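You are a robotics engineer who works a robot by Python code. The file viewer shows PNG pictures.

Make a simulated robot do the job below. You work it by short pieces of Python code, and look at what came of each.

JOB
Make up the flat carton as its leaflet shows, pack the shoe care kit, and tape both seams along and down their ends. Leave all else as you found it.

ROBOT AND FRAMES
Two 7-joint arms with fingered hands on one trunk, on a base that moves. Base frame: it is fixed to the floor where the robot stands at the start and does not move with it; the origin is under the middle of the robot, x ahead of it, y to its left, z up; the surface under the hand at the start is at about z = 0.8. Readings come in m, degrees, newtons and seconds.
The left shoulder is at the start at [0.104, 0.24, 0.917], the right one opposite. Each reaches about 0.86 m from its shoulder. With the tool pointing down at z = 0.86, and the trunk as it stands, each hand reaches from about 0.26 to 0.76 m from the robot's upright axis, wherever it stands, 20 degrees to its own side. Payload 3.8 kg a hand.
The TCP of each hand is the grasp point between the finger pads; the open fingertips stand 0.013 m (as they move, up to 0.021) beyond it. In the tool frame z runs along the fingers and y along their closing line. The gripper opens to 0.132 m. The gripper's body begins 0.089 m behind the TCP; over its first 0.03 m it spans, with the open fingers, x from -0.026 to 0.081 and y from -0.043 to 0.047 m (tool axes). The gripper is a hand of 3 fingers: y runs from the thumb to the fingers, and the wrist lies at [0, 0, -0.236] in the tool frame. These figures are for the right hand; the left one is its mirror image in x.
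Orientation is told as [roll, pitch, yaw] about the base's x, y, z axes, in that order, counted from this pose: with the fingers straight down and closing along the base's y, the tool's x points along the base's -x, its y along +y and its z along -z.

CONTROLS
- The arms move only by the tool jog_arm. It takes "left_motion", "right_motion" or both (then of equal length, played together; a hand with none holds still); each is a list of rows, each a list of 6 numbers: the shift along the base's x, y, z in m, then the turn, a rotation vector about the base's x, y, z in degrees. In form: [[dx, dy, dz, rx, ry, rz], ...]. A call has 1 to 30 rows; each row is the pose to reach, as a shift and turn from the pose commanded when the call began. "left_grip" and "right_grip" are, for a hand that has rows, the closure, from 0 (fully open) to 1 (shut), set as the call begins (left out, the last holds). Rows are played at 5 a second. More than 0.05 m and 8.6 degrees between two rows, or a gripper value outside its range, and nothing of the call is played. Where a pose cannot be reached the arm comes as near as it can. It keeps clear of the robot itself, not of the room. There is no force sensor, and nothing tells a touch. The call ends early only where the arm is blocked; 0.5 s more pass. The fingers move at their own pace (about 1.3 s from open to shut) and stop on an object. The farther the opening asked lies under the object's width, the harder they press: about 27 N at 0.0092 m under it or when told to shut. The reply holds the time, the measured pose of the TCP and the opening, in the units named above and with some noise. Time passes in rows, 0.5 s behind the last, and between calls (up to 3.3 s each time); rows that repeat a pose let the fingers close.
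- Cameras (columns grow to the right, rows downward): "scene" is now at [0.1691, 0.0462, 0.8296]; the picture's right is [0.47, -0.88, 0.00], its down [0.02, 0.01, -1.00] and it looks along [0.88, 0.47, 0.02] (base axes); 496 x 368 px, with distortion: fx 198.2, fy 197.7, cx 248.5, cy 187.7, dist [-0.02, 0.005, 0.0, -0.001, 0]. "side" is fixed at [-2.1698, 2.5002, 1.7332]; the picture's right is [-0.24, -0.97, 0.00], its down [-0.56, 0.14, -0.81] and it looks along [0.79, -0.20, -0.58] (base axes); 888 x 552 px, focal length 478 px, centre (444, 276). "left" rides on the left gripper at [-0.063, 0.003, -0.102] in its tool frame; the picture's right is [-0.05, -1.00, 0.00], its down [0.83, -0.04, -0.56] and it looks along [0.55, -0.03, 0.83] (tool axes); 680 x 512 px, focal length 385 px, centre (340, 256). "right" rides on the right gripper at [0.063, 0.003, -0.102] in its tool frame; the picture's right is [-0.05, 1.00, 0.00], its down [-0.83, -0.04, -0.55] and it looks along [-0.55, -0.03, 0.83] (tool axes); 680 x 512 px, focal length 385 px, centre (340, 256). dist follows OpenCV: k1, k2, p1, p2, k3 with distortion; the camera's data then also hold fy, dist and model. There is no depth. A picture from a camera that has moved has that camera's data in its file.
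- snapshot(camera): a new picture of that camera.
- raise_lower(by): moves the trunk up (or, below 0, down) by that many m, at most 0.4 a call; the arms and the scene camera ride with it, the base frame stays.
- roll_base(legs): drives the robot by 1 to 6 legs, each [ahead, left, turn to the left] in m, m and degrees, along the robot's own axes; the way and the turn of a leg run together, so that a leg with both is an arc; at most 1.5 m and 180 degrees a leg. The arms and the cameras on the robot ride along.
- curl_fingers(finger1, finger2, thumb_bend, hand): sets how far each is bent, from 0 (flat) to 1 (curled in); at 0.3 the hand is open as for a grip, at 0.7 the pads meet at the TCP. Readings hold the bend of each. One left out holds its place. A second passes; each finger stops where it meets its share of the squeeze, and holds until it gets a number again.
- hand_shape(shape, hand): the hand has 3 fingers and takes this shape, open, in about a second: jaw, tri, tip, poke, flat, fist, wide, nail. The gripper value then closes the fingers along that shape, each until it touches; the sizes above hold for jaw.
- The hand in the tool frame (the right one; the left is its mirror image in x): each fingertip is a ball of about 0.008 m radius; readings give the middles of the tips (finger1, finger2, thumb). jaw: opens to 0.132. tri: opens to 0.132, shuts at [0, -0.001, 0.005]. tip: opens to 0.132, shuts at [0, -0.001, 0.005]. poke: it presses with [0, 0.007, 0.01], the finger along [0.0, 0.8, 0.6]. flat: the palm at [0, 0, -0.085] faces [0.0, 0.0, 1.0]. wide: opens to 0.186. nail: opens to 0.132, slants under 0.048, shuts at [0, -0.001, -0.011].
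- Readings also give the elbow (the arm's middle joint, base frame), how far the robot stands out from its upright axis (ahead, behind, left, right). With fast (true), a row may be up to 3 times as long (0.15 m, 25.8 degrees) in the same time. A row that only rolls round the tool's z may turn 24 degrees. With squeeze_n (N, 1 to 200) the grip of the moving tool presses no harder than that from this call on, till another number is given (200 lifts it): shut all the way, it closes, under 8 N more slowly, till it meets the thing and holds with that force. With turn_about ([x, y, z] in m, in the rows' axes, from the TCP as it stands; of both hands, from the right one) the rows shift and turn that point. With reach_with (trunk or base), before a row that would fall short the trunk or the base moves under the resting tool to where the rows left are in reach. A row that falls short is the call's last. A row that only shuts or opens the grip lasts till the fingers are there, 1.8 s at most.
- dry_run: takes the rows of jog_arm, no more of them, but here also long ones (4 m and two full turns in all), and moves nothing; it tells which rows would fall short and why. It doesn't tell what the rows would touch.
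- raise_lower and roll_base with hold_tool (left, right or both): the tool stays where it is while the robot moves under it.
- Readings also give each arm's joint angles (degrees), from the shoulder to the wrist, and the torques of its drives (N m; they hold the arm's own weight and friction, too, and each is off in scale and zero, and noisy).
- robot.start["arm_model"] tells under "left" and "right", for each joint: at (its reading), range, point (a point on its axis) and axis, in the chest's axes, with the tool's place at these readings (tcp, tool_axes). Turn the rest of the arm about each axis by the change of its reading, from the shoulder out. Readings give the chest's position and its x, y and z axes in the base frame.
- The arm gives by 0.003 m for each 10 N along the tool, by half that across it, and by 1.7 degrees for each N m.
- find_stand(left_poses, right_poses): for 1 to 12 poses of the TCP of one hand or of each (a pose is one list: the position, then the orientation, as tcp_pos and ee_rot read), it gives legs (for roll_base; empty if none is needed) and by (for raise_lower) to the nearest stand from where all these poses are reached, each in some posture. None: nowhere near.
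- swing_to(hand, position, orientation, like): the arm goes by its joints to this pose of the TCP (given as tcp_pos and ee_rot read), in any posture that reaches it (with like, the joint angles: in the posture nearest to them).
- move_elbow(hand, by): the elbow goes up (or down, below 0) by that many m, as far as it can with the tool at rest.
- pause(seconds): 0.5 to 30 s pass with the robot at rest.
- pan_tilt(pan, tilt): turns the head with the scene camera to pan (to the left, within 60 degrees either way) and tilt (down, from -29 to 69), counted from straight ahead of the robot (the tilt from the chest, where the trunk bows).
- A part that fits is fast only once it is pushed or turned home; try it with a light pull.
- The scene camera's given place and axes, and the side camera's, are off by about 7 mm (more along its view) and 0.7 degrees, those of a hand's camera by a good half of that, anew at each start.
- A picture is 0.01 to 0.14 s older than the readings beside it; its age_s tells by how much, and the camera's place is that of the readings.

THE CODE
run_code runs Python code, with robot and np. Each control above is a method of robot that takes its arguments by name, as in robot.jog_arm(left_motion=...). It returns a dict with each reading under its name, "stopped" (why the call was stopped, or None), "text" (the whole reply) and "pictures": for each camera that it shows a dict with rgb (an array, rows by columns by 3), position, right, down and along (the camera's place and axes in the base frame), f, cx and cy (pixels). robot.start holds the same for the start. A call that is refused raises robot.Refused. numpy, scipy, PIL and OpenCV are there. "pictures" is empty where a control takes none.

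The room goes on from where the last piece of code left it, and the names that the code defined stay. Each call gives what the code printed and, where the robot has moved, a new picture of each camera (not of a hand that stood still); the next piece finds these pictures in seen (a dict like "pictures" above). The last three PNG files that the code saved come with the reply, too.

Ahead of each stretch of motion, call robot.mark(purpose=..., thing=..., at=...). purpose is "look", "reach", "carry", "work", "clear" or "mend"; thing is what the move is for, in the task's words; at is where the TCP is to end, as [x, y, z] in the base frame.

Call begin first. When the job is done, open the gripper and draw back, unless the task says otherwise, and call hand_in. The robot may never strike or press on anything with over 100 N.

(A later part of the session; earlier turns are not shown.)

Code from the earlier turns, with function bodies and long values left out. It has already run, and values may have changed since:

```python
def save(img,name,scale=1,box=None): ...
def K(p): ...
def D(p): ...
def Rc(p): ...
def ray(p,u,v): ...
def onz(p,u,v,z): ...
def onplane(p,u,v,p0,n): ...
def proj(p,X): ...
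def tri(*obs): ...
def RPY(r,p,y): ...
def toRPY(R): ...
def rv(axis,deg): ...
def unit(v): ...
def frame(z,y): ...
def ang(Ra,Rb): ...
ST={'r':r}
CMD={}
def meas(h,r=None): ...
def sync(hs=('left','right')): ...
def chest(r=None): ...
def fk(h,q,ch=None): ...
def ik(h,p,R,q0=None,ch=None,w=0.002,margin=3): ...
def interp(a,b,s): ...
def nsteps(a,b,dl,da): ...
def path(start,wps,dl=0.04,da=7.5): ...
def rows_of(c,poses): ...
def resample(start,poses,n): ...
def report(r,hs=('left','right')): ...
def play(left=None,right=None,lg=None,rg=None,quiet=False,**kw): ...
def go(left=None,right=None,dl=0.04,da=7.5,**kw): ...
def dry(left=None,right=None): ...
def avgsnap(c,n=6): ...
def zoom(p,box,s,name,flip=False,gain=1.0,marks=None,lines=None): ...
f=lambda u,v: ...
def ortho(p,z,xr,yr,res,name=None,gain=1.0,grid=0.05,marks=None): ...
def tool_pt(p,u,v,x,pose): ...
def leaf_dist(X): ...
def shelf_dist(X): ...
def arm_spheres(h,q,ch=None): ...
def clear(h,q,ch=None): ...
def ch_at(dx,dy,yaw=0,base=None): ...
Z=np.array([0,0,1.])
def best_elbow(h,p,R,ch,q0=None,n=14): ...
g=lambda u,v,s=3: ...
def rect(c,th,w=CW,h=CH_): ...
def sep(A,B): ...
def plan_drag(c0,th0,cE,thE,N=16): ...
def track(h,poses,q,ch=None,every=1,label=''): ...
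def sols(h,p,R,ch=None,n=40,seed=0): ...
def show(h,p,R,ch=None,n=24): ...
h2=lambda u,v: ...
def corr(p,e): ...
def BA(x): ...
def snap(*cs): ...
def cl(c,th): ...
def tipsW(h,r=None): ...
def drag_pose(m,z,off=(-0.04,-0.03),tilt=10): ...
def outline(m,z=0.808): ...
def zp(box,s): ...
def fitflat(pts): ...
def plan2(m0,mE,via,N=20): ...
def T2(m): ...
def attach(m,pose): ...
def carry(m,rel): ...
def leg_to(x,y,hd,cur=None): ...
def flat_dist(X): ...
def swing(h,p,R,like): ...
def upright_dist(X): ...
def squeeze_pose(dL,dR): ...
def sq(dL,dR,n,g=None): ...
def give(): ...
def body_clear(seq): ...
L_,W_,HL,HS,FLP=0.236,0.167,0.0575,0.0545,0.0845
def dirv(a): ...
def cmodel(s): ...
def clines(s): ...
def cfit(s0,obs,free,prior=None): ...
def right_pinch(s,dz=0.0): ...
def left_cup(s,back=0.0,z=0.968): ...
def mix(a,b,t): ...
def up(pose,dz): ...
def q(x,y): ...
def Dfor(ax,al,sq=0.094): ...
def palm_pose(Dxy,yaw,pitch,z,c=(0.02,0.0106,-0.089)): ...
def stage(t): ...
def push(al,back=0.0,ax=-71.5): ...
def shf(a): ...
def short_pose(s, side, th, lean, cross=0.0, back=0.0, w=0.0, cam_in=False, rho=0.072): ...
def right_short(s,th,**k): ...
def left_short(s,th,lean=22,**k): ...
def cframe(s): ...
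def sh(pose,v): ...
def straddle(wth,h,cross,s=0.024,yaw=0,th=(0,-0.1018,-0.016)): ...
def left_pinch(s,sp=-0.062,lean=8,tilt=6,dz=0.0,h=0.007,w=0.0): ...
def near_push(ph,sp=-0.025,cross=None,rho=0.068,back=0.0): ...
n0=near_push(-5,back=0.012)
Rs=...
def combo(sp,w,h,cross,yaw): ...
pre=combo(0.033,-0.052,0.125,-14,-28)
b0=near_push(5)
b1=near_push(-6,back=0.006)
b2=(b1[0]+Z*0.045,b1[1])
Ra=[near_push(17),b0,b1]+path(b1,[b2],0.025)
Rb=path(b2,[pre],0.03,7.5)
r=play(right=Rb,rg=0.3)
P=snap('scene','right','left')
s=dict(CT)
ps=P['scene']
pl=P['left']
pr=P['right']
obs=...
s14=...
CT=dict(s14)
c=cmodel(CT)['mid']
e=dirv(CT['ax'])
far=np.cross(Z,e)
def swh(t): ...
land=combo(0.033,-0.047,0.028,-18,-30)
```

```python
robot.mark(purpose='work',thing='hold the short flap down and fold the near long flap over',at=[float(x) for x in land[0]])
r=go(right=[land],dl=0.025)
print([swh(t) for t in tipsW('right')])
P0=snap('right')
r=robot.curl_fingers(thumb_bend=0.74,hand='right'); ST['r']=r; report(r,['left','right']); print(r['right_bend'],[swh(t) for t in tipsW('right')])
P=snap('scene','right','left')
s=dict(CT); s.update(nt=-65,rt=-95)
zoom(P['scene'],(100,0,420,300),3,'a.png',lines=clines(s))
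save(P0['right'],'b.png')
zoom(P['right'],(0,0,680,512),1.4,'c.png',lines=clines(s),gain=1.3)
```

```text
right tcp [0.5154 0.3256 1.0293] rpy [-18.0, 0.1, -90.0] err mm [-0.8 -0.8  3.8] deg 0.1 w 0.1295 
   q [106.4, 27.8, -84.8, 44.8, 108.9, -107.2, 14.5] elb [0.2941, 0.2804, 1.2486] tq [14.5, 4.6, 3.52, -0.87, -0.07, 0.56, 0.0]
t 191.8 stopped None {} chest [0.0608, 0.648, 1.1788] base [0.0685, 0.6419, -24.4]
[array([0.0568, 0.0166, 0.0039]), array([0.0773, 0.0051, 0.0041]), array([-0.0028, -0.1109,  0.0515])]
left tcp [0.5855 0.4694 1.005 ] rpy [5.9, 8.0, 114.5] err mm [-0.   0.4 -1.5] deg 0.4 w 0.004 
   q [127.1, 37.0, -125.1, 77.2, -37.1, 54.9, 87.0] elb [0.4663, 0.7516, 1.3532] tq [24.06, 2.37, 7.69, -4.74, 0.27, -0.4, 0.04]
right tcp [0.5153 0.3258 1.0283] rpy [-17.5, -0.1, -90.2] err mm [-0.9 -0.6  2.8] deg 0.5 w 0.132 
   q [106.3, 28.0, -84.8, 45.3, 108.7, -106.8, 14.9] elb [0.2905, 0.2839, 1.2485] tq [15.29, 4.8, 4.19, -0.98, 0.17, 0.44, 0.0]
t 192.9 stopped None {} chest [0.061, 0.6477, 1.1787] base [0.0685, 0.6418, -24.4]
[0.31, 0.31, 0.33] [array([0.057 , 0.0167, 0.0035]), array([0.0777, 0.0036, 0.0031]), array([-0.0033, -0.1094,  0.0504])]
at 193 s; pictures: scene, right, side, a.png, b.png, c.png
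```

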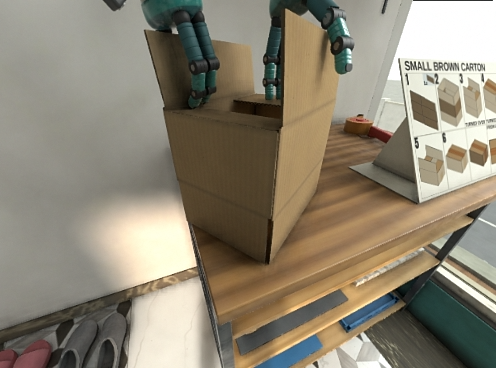

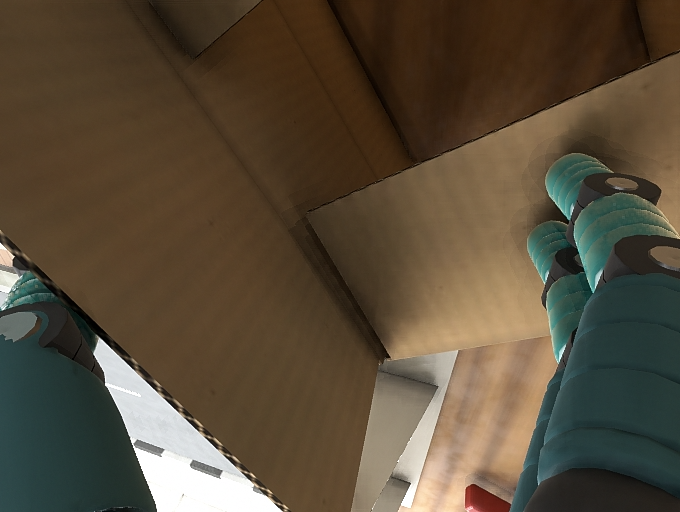

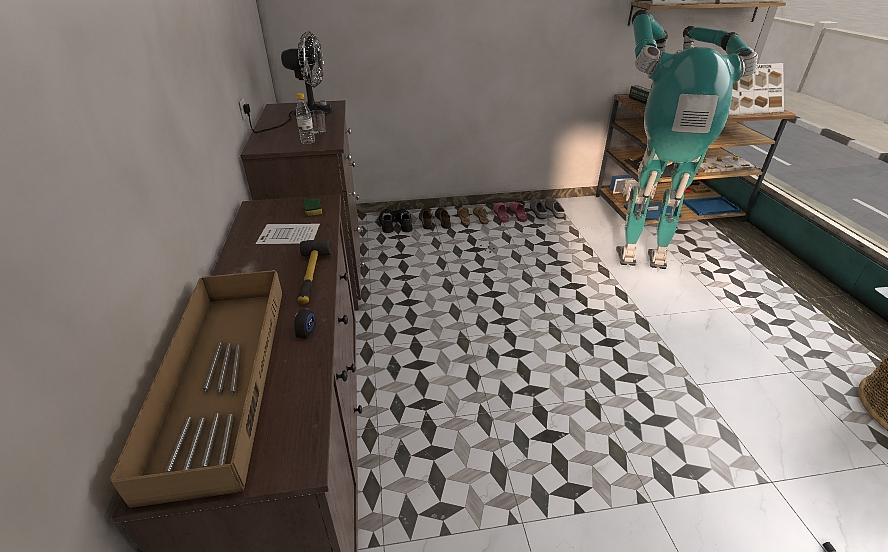

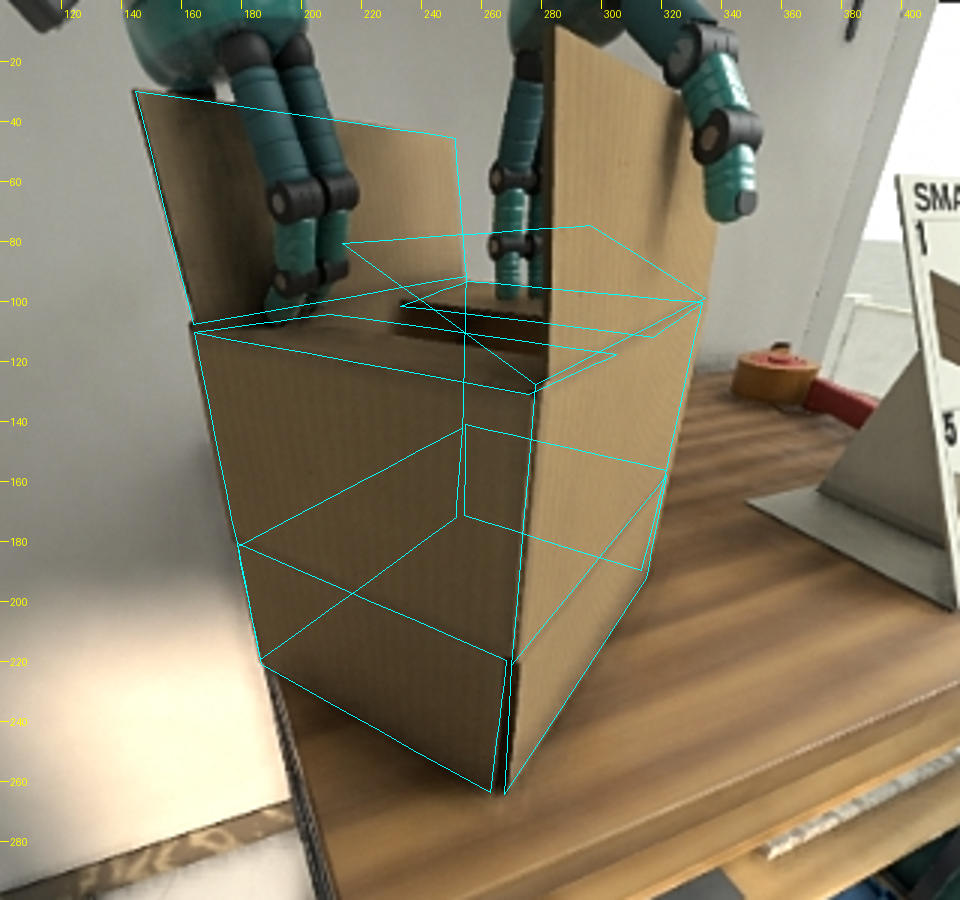

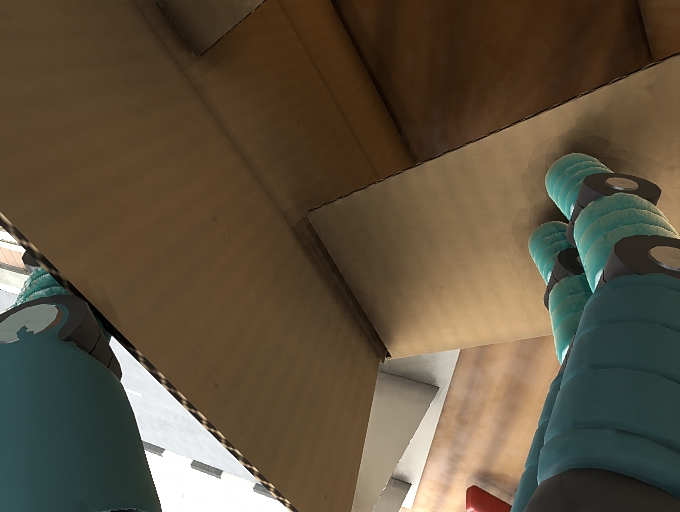

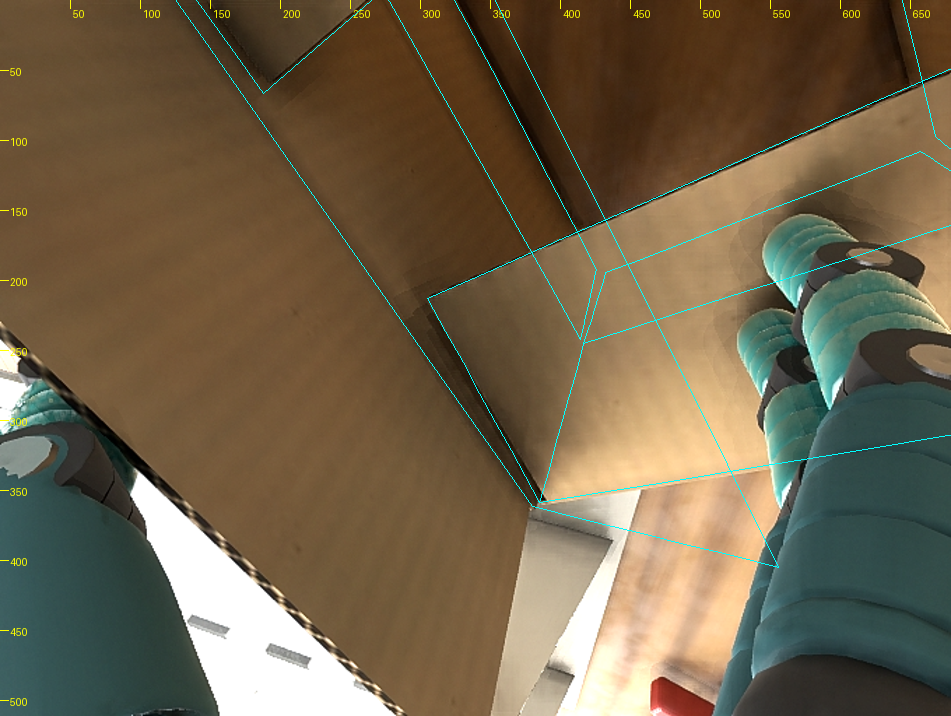

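```python
TH=np.array([0,-0.0745,0.0043])
def thumb_at(sp,w,h,cross,yaw):
    p,R=combo(sp,w,h,cross,yaw); return p-R@TH,R
Wp=[thumb_at(-0.003,-0.095,0.048,-18,-30),thumb_at(-0.002,-0.079,0.048,-18,-31),thumb_at(-0.001,-0.064,0.047,-18,-34),thumb_at(0,-0.056,0.040,-15,-40),thumb_at(0,-0.051,0.034,-12,-46)]
Wq=[thumb_at(0,-0.045,0.026,-7,-51),thumb_at(0,-0.040,0.019,-2,-57),thumb_at(0,-0.037,0.013,2,-63),thumb_at(0,-0.036,0.009,5,-70),thumb_at(0,-0.036,0.006,7,-77)]
for p,R in Wp+Wq: print([swh(p+R@np.array(t)) for t in ([0.012,0.0735,0.005],[-0.012,0.0735,0.005],[0.081,0,-0.1])])
print(dry(right=Wp+Wq))
r=play(right=Wp,rg=0.3); report(r,['left']); print([swh(t) for t in tipsW('right')])
P=snap('scene','right','left')
s=dict(CT); s.update(nt=-52,rt=-95)
zoom(P['scene'],(100,0,420,300),3,'a.png',lines=clines(s))
zoom(P['right'],(0,0,680,512),1.4,'c.png',lines=clines(s),gain=1.3)
```

```text
[array([0.0569, 0.0327, 0.0016]), array([0.0777, 0.0207, 0.0016]), array([-0.0216,  0.0348,  0.1242])]
[array([0.0601, 0.0476, 0.0016]), array([0.0807, 0.0353, 0.0016]), array([-0.0183,  0.0511,  0.1242])]
[array([0.0676, 0.0592, 0.0006]), array([0.0875, 0.0458, 0.0006]), array([-0.0105,  0.0668,  0.1232])]
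[array([0.0826, 0.0611, 0.001 ]), array([0.101 , 0.0457, 0.001 ]), array([0.0016, 0.0719, 0.1215])]
[array([0.0957, 0.0581, 0.0025]), array([0.1124, 0.0408, 0.0025]), array([0.0118, 0.073 , 0.1205])]
[array([0.1065, 0.0567, 0.0073]), array([0.1216, 0.0381, 0.0073]), array([0.0164, 0.0725, 0.1204])]
[array([0.1175, 0.0506, 0.0131]), array([0.1306, 0.0305, 0.0131]), array([0.0214, 0.0705, 0.1206])]
[array([0.1264, 0.0409, 0.0175]), array([0.1373, 0.0195, 0.0175]), array([0.0263, 0.0673, 0.1198])]
[array([0.1345, 0.0257, 0.0212]), array([0.1427, 0.0032, 0.0212]), array([0.0335, 0.0624, 0.1194])]
[array([0.1405, 0.0088, 0.0233]), array([ 0.1459, -0.0146,  0.0233]), array([0.0414, 0.0567, 0.1186])]
right hand would fall short: row 3, 4 (row 3: the arm is stretched; short by 0.011 m and 2.0 degrees; another posture of the arm reaches the last pose; with reach_with the robot looks for a place from which the rows are in reach)
right fingertips at the last pose, as now bent (base frame): [[0.619, 0.261, 1.022], [0.6, 0.246, 1.021], [0.51, 0.36, 1.007]]
right tcp [0.5464 0.3382 1.0278] rpy [-17.6, 0.4, -91.3] err mm [-20.7   5.6   7.6] deg 15.8 w 0.1283 
   q [107.7, 10.6, -83.9, 11.5, 103.1, -111.3, -0.4] elb [0.3229, 0.3713, 1.2255] tq [16.36, 3.38, 1.71, -0.58, 0.45, 0.52, 0.24]
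t 194.0 stopped None {'right hand out of reach, approached as far as the arm can': 'row 3 (row 3: the arm is stretched; short by 0.011 m and 2.0 degrees)'} chest [0.0607, 0.6477, 1.179] base [0.0685, 0.6418, -24.4]
left tcp [0.5855 0.4708 1.0045] rpy [5.8, 7.8, 114.5] err mm [-0.   1.8 -2. ] deg 0.5 w 0.0035 
   q [127.0, 37.0, -125.3, 77.1, -37.2, 54.9, 87.1] elb [0.4663, 0.7516, 1.3532] tq [24.36, 1.55, 9.65, -4.56, 0.65, -0.79, -0.06]
t 194.0 stopped None {'right hand out of reach, approached as far as the arm can': 'row 3 (row 3: the arm is stretched; short by 0.011 m and 2.0 degrees)'} chest [0.0607, 0.6477, 1.179] base [0.0685, 0.6418, -24.4]
[array([0.0641, 0.05  , 0.0026]), array([0.0831, 0.0372, 0.0034]), array([-0.0005, -0.0786,  0.0532])]
at 194 s; pictures: scene, right, side, a.png, c.png
```

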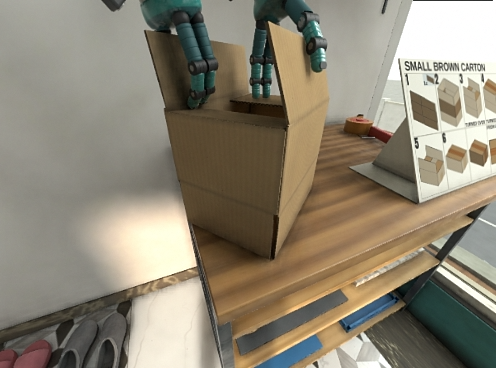

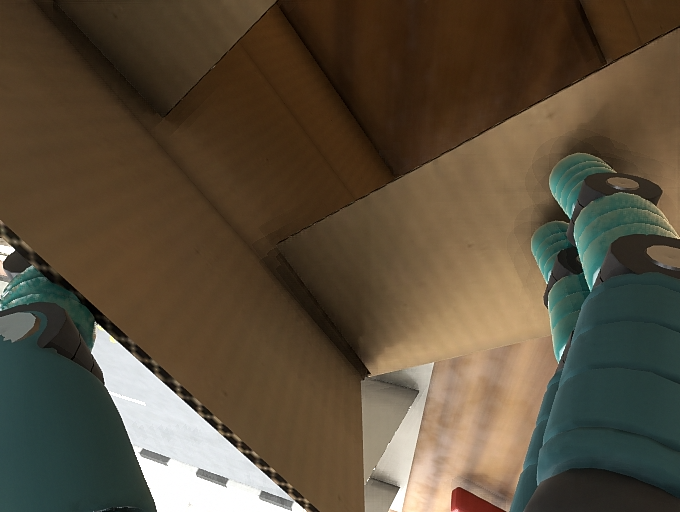

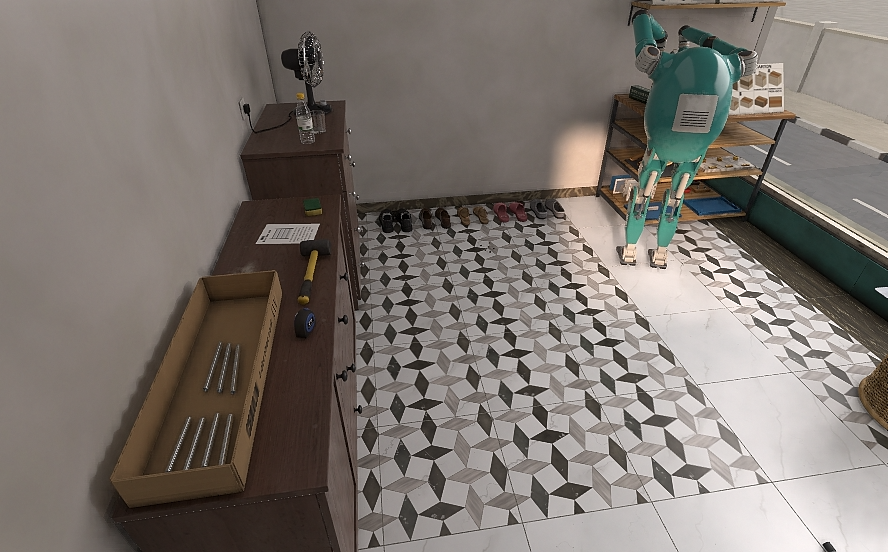

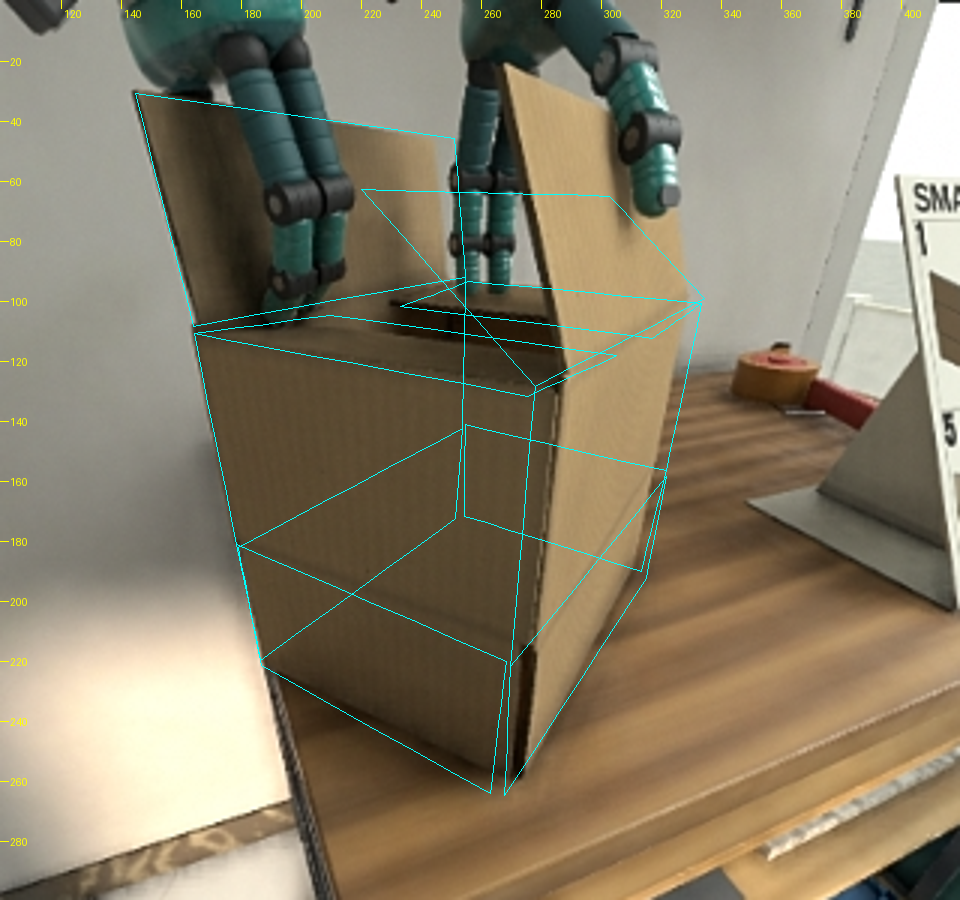

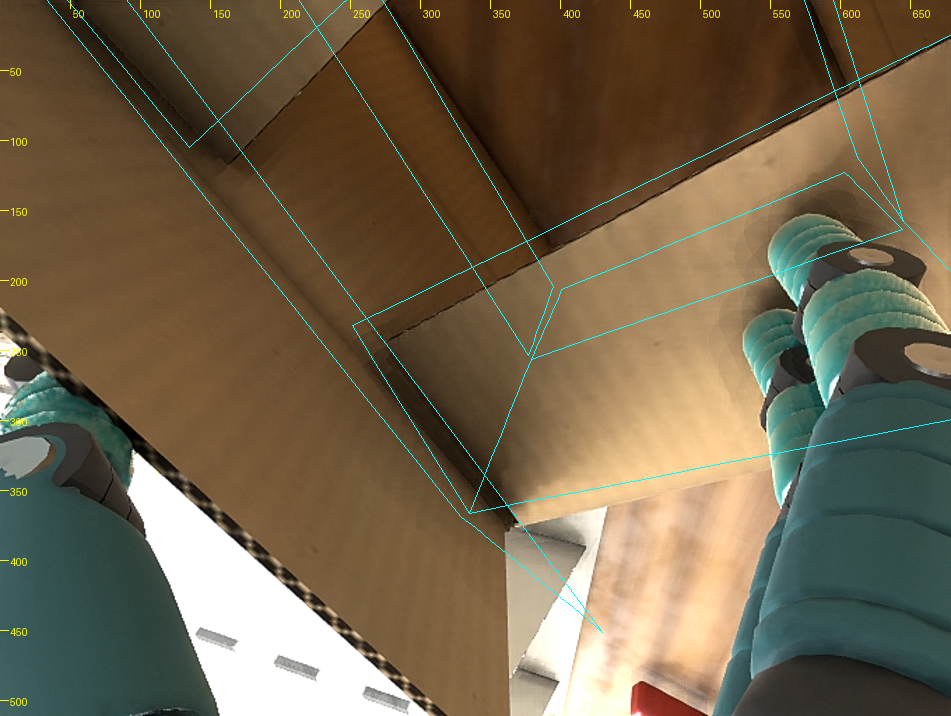

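```python
ps=P['scene']; pl=P['left']; pr=P['right']
obs=[(ps,'nte0',q(508,63)),(ps,'fth1',q(191,326)),(ps,'fte1',q(133,91)),(ps,'fte0',q(436,140)),(ps,'nbe0',q(525,778)),(ps,'lbe1',q(512,781)),(ps,'nbh0',q(534,645)),(ps,'nth0',q(565,376)),(ps,'lbe0',q(259,659)),(ps,'rte1',q(390,302)),
 (pr,'rte0',(278,242)),(pr,'rth0',(369,375)),(pr,'lte1',(164,117))]
s=dict(CT); s.update(nt=-20,rt=-95)
s15=cfit(s,obs,['x','y','z','ax','al','rx','ry','nt','ft','rt','nb','lb'],prior={'rx':(0,2),'ry':(0,2),'z':(0.940,0.002),'nb':(0,3),'lb':(1,3)})
zoom(ps,(100,0,420,300),3,'a.png',lines=clines(s15))
CT=dict(s15); CT.update(z=0.940,rx=0,ry=0)
c=cmodel(CT)['mid']; e=dirv(CT['ax']); far=np.cross(Z,e); print(c)
for h in ('left','right'): print(h,[swh(t) for t in tipsW(h)])
CMD['right']=meas('right'); print(toRPY(CMD['right'][1]),CT['ax'])
y0=toRPY(CMD['right'][1])[2]-CT['ax']
Wp=[thumb_at(-0.003,-0.080,0.039,-13,y0-3),thumb_at(-0.005,-0.074,0.030,-9,y0-6),thumb_at(-0.008,-0.063,0.027,-8,y0-11),thumb_at(-0.011,-0.052,0.025,-6,y0-17)]
Wq=[thumb_at(-0.013,-0.044,0.019,-1,y0-22),thumb_at(-0.015,-0.039,0.013,3,y0-28),thumb_at(-0.015,-0.037,0.009,5,y0-35),thumb_at(-0.015,-0.037,0.006,7,y0-42)]
for p,R in Wp+Wq: print([swh(p+R@np.array(t)) for t in ([0.012,0.0735,0.005],[-0.012,0.0735,0.005],[0.081,0,-0.1])])
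print(dry(right=Wp+Wq))
```

```text
{'x': 0.4128, 'y': 0.4299, 'ax': -56.1, 'al': 89.9, 'z': 0.9397, 'rx': -0.2, 'ry': 0.2, 'nt': -15.5, 'ft': 4.0, 'lt': -92, 'nb': 2.8, 'lb': 0.3, 'fb': 2.4, 'rt': -96.7} res [0.2 1.4 0.4 0.2 1.4 2.3 3.1 3.4 3.8 3.4 1.6 0.2 5.1]
[0.5478 0.3788 0.94  ]
left [array([-0.0667,  0.0791,  0.0012]), array([-0.0431,  0.079 ,  0.0063]), array([-0.0531,  0.0929,  0.0027])]
right [array([0.0636, 0.0391, 0.0026]), array([0.0817, 0.0249, 0.0034]), array([-0.0098, -0.0847,  0.0532])]
[-17.6   0.4 -91.3] -56.069639722766865
[array([0.0767, 0.0406, 0.005 ]), array([0.0956, 0.0257, 0.005 ]), array([-0.0072,  0.0456,  0.1239])]
[array([0.0822, 0.0438, 0.0062]), array([0.1003, 0.0279, 0.0062]), array([-0.0067,  0.047 ,  0.1214])]
[array([0.0895, 0.047 , 0.0057]), array([0.1061, 0.0297, 0.0057]), array([-0.0003,  0.0566,  0.1199])]
[array([0.0979, 0.0476, 0.0088]), array([0.1126, 0.0286, 0.0088]), array([0.0066, 0.0641, 0.1209])]
[array([0.1049, 0.0462, 0.0157]), array([0.1179, 0.026 , 0.0157]), array([0.0073, 0.0654, 0.122 ])]
[array([0.1116, 0.0383, 0.02  ]), array([0.1224, 0.0169, 0.02  ]), array([0.0101, 0.0644, 0.1211])]
[array([0.1197, 0.0242, 0.0212]), array([0.1279, 0.0016, 0.0212]), array([0.0189, 0.0613, 0.1194])]
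[array([0.1257, 0.0072, 0.0233]), array([ 0.131 , -0.0162,  0.0233]), array([0.0268, 0.0555, 0.1186])]
every row is in reach
right fingertips at the last pose, as now bent (base frame): [[0.624, 0.279, 1.02], [0.606, 0.263, 1.02], [0.507, 0.375, 1.007]]
at 194 s; pictures: scene, side, a.png
```

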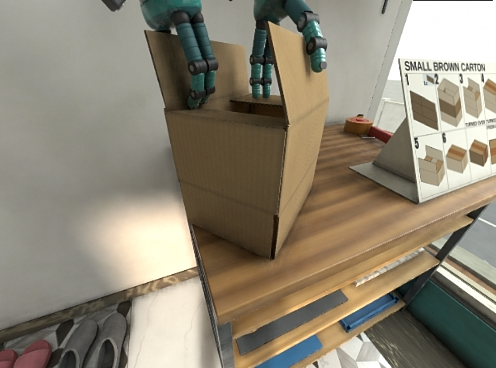

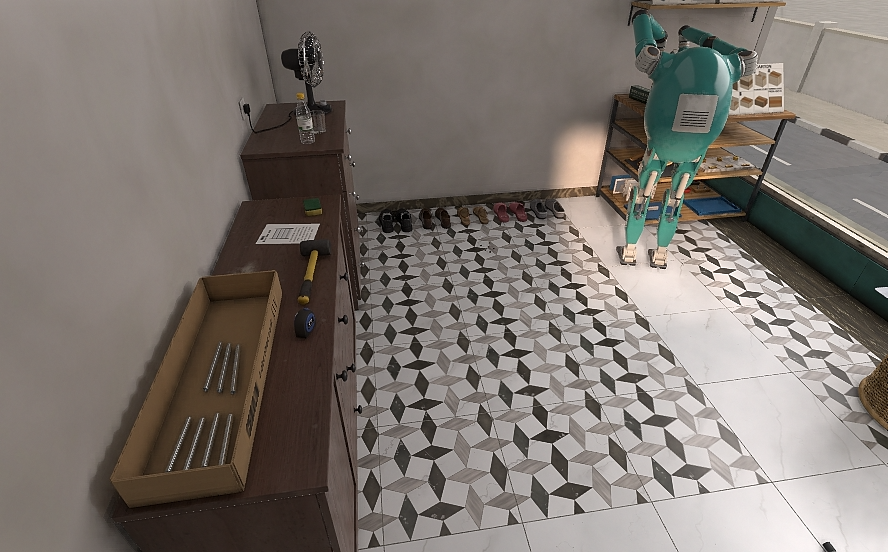

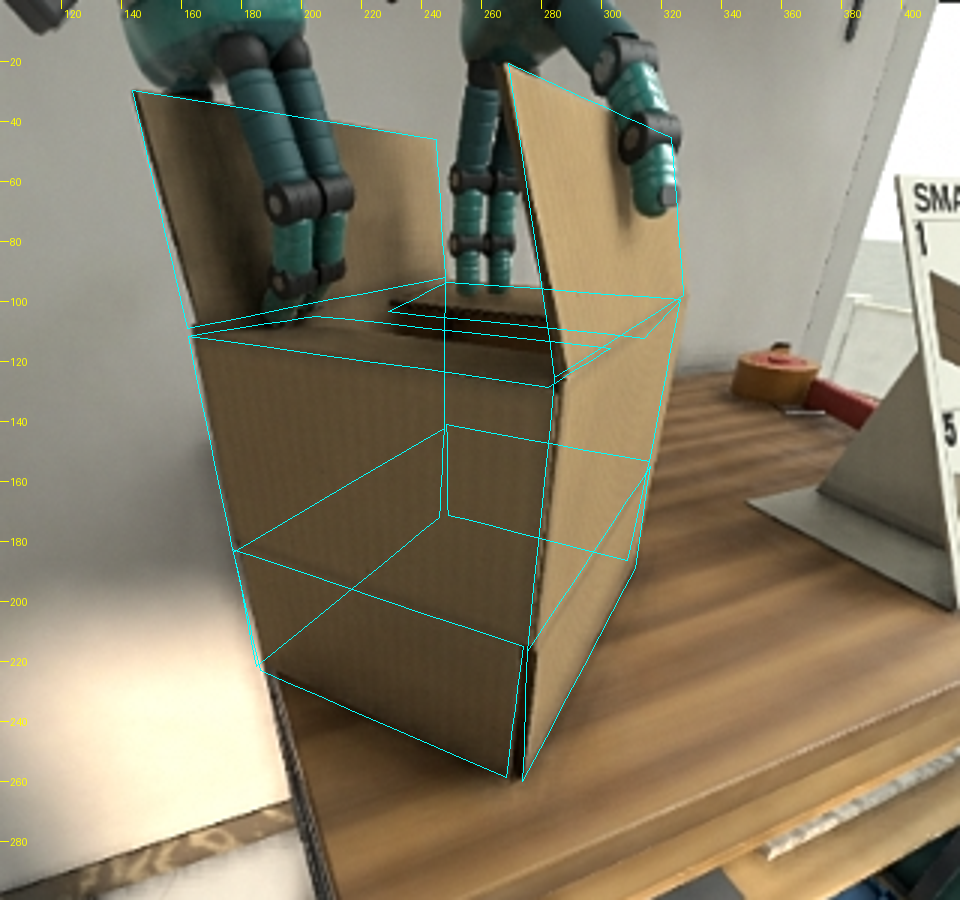

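```python
L0=CMD['left']; far0=far.copy()
def shw(i): return -far0*0.036*min(1,(i+1)/4)
Wp=[thumb_at(-0.012,-0.074,0.049,-17.5,y0-2),thumb_at(-0.014,-0.064,0.047,-17,y0-5),thumb_at(-0.016,-0.056,0.043,-15.5,y0-9),thumb_at(-0.018,-0.050,0.037,-13,y0-13),thumb_at(-0.018,-0.046,0.030,-9.5,y0-17)]
for p,R in Wp: print([swh(p+R@np.array(t)) for t in ([0.012,0.0735,0.005],[-0.012,0.0735,0.005],[0.081,0,-0.1])])
Rs=[sh(w,shw(i)) for i,w in enumerate(Wp)]
Ls=[(L0[0]+shw(i),rv(Z,-2.0*(i+1))@L0[1]) for i in range(5)]
t=dry(left=Ls,right=Rs); print(t)
if t.startswith('every'):
    r=play(left=Ls,right=Rs)
    P=snap('scene','right','left')
    s=dict(CT); s.update(nt=-60,rt=-95,x=CT['x']+shw(4)[0],y=CT['y']+shw(4)[1])
    zoom(P['scene'],(100,0,420,300),3,'a.png',lines=clines(s))
    zoom(P['right'],(0,0,680,512),1.4,'c.png',lines=clines(s),gain=1.3)
```

```text
[array([0.0637, 0.0455, 0.0038]), array([0.0828, 0.031 , 0.0038]), array([-0.0145,  0.0566,  0.1261])]
[array([0.0681, 0.0516, 0.0031]), array([0.0864, 0.0361, 0.0031]), array([-0.0101,  0.066 ,  0.125 ])]
[array([0.0748, 0.0544, 0.0028]), array([0.0919, 0.0377, 0.0028]), array([-0.0045,  0.0719,  0.1236])]
[array([0.0814, 0.0549, 0.003 ]), array([0.0974, 0.037 , 0.003 ]), array([-0.0003,  0.0744,  0.1219])]
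[array([0.0899, 0.0528, 0.0049]), array([0.1046, 0.0338, 0.0049]), array([0.0041, 0.0736, 0.1206])]
every row is in reach
left fingertips at the last pose, as now bent (base frame): [[0.547, 0.458, 1.0], [0.556, 0.437, 1.005], [0.566, 0.451, 1.002]]
right fingertips at the last pose, as now bent (base frame): [[0.612, 0.315, 1.002], [0.603, 0.292, 1.002], [0.468, 0.351, 1.031]]
left tcp [0.5586 0.4505 1.0056] rpy [5.9, 8.1, 104.9] err mm [ 2.9  1.6 -0.9] deg 0.8 w 0.0039 
   q [127.1, 35.1, -122.1, 77.9, -38.2, 56.0, 81.7] elb [0.4642, 0.7427, 1.349] tq [23.8, 0.82, 11.22, -3.12, 1.01, -0.64, -0.19]
right tcp [0.5382 0.324  1.0206] rpy [-10.5, -0.6, -107.8] err mm [-2.  -0.7  1.2] deg 1.3 w 0.1294 
   q [106.2, 31.4, -85.4, 49.8, 110.0, -97.9, 33.3] elb [0.2838, 0.2624, 1.2495] tq [16.14, 3.22, 5.23, -1.46, 0.49, 1.6, 0.54]
t 195.5 stopped None {} chest [0.0608, 0.6475, 1.1778] base [0.0685, 0.6419, -24.4]
at 195 s; pictures: scene, right, left, side, a.png, c.png
```

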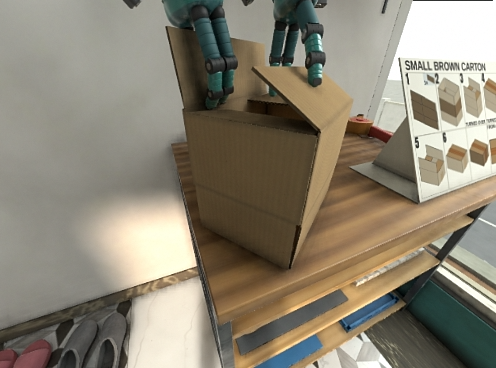

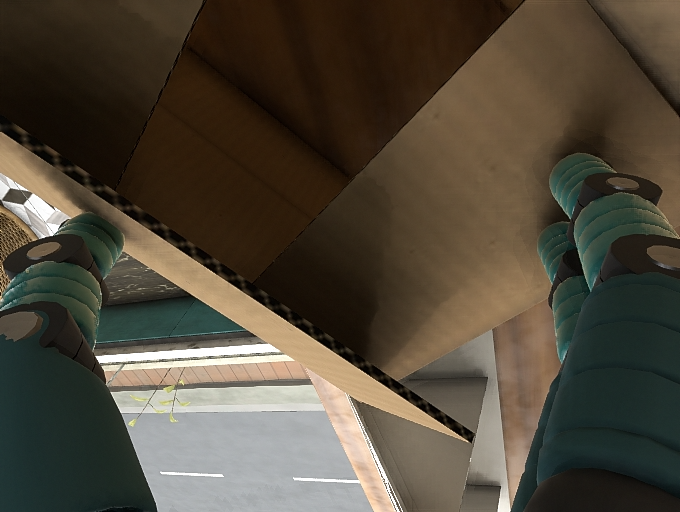

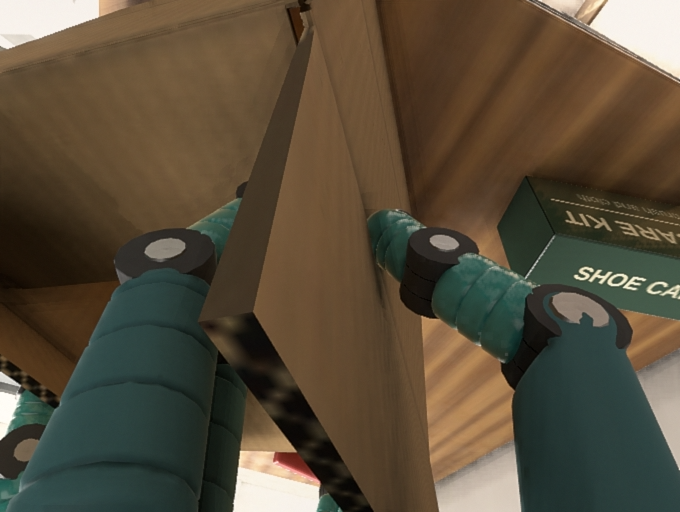

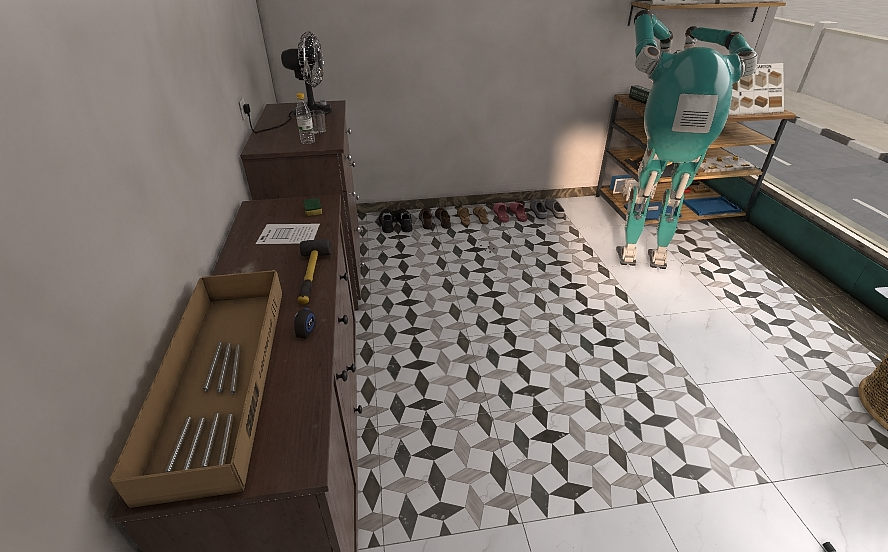

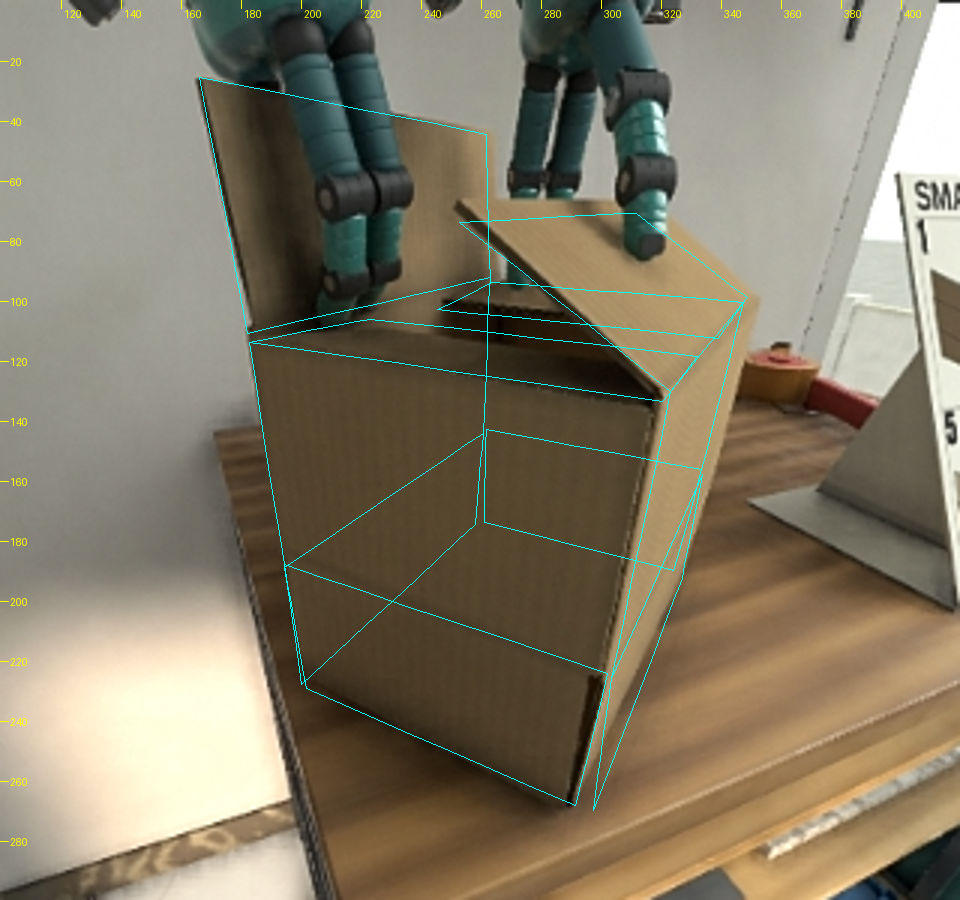

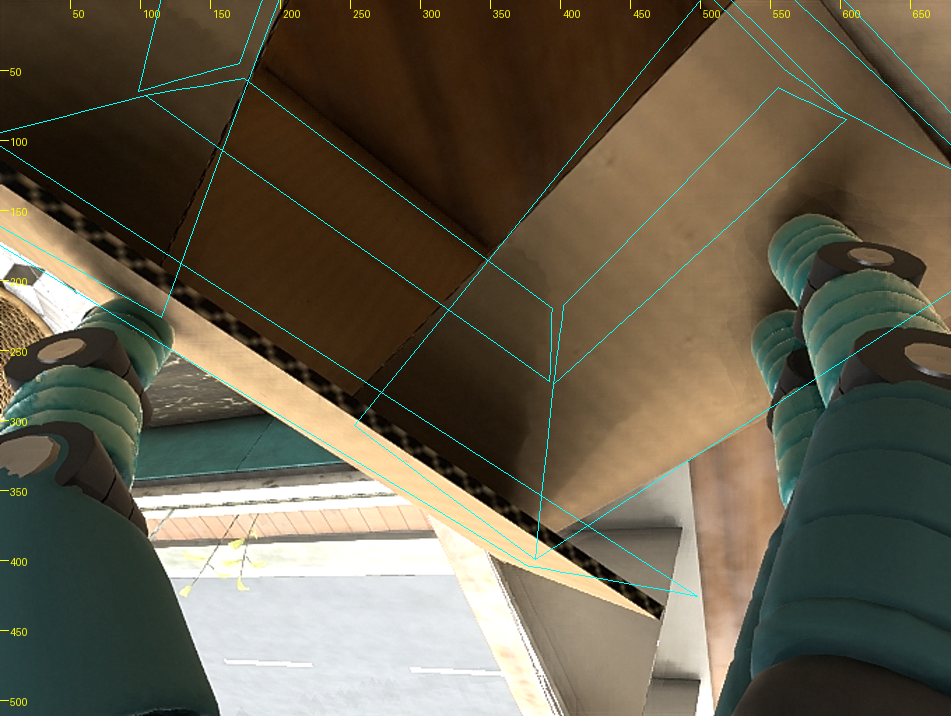

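```python
ps=P['scene']; pl=P['left']; pr=P['right']
obs=[(ps,'nte0',q(460,203)),(ps,'fth1',q(248,335)),(ps,'fte1',q(197,78)),(ps,'fte0',q(493,133)),(ps,'nbe0',q(584,800)),(ps,'lbe1',q(570,806)),(ps,'nbh0',q(602,675)),(ps,'nth0',q(661,398)),(ps,'nth1',q(759,300)),(ps,'lbe0',q(305,683)),(ps,'rte1',q(441,301)),(pr,'nte1',(473,438))]
s16=cfit(s,obs,['x','y','z','ax','al','rx','ry','nt','ft','rt','nb','lb'],prior={'rx':(0,2),'ry':(0,2),'z':(0.940,0.002),'nb':(0,3),'lb':(1,3)})
CT=dict(s16); CT.update(z=0.940,rx=0,ry=0)
c=cmodel(CT)['mid']; e=dirv(CT['ax']); far=np.cross(Z,e); print(c)
for h in ('left','right'): print(h,[swh(t) for t in tipsW(h)])
y0=toRPY(CMD['right'][1])[2]-CT['ax']; s0=swh(tipsW('right')[2])[0]; print(y0,s0)
Wq=[thumb_at(s0,-0.043,0.025,-5,y0-5),thumb_at(s0,-0.037,0.019,-1,y0-11),thumb_at(s0,-0.033,0.013,3,y0-17),thumb_at(s0,-0.032,0.009,5,y0-24),thumb_at(s0,-0.032,0.006,7,y0-31)]
for p,R in Wq: print([swh(p+R@np.array(t)) for t in ([0.012,0.0735,0.005],[-0.012,0.0735,0.005],[0.081,0,-0.1])])
Ls=[(CMD['left'][0],rv(Z,1.6*(i+1))@CMD['left'][1]) for i in range(5)]
t=dry(left=Ls,right=Wq); print(t)
if t.startswith('every'):
    r=play(left=Ls,right=Wq); print([swh(t) for t in tipsW('right')])
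    P=snap('scene','right','left')
    s=dict(CT); s.update(nt=-90,rt=-90)
    zoom(P['scene'],(100,0,420,300),3,'a.png',lines=clines(s))
    zoom(P['right'],(0,0,680,512),1.4,'c.png',lines=clines(s),gain=1.3)
```

```text
{'x': 0.3815, 'y': 0.415, 'ax': -57.9, 'al': 90.0, 'z': 0.9399, 'rx': 0.3, 'ry': 0.1, 'nt': -57.4, 'ft': 5.3, 'lt': -92, 'nb': 1.8, 'lb': -1.7, 'fb': 2.4, 'rt': -91.6} res [2.6 1.2 0.1 0.3 5.4 0.6 3.4 0.7 0.8 0.7 0.4 0.7]
[0.515  0.3595 0.94  ]
left [array([-0.0666,  0.0819,  0.0026]), array([-0.042 ,  0.081 ,  0.0068]), array([-0.0503,  0.0953,  0.0038])]
right [array([0.0906, 0.0554, 0.0039]), array([0.1063, 0.0381, 0.0047]), array([-0.0153, -0.0478,  0.0343])]
-50.43713706997603 -0.0153
[array([0.0993, 0.0505, 0.0114]), array([0.1129, 0.0307, 0.0114]), array([0.0074, 0.071 , 0.1224])]
[array([0.1089, 0.0443, 0.0157]), array([0.1204, 0.0232, 0.0157]), array([0.013 , 0.0706, 0.122 ])]
[array([0.1166, 0.0348, 0.02  ]), array([0.1258, 0.0126, 0.02  ]), array([0.0173, 0.0683, 0.1211])]
[array([0.1236, 0.0191, 0.0212]), array([ 0.13  , -0.004 ,  0.0212]), array([0.0257, 0.0635, 0.1194])]
[array([0.1283, 0.0018, 0.0233]), array([ 0.1318, -0.022 ,  0.0233]), array([0.0332, 0.0572, 0.1186])]
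every row is in reach
left fingertips at the last pose, as now bent (base frame): [[0.544, 0.457, 1.0], [0.56, 0.438, 1.005], [0.566, 0.453, 1.002]]
right fingertips at the last pose, as now bent (base frame): [[0.584, 0.253, 1.02], [0.567, 0.237, 1.02], [0.478, 0.36, 1.007]]
left tcp [0.5561 0.4501 1.0068] rpy [5.8, 7.9, 112.1] err mm [0.4 1.2 0.3] deg 0.2 w 0.0041 
   q [128.5, 34.6, -124.0, 79.2, -37.3, 54.0, 89.1] elb [0.4573, 0.7393, 1.361] tq [23.6, 2.82, 7.89, -3.7, 0.41, -0.26, 0.05]
right tcp [0.5267 0.3033 1.0191] rpy [5.9, 0.0, -139.4] err mm [-0.9  3.6  2.3] deg 1.1 w 0.1276 
   q [107.8, 45.2, -89.2, 77.5, 101.7, -82.2, 78.1] elb [0.237, 0.2063, 1.2813] tq [13.09, 3.76, 4.61, -1.84, -0.42, 0.55, 0.11]
t 197.0 stopped None {} chest [0.0599, 0.6478, 1.1796] base [0.0685, 0.6418, -24.4]
[array([0.1258, 0.0019, 0.0237]), array([ 0.1286, -0.021 ,  0.0233]), array([-0.0169, -0.0307,  0.0111])]
at 197 s; pictures: scene, right, left, side, a.png, c.png
```

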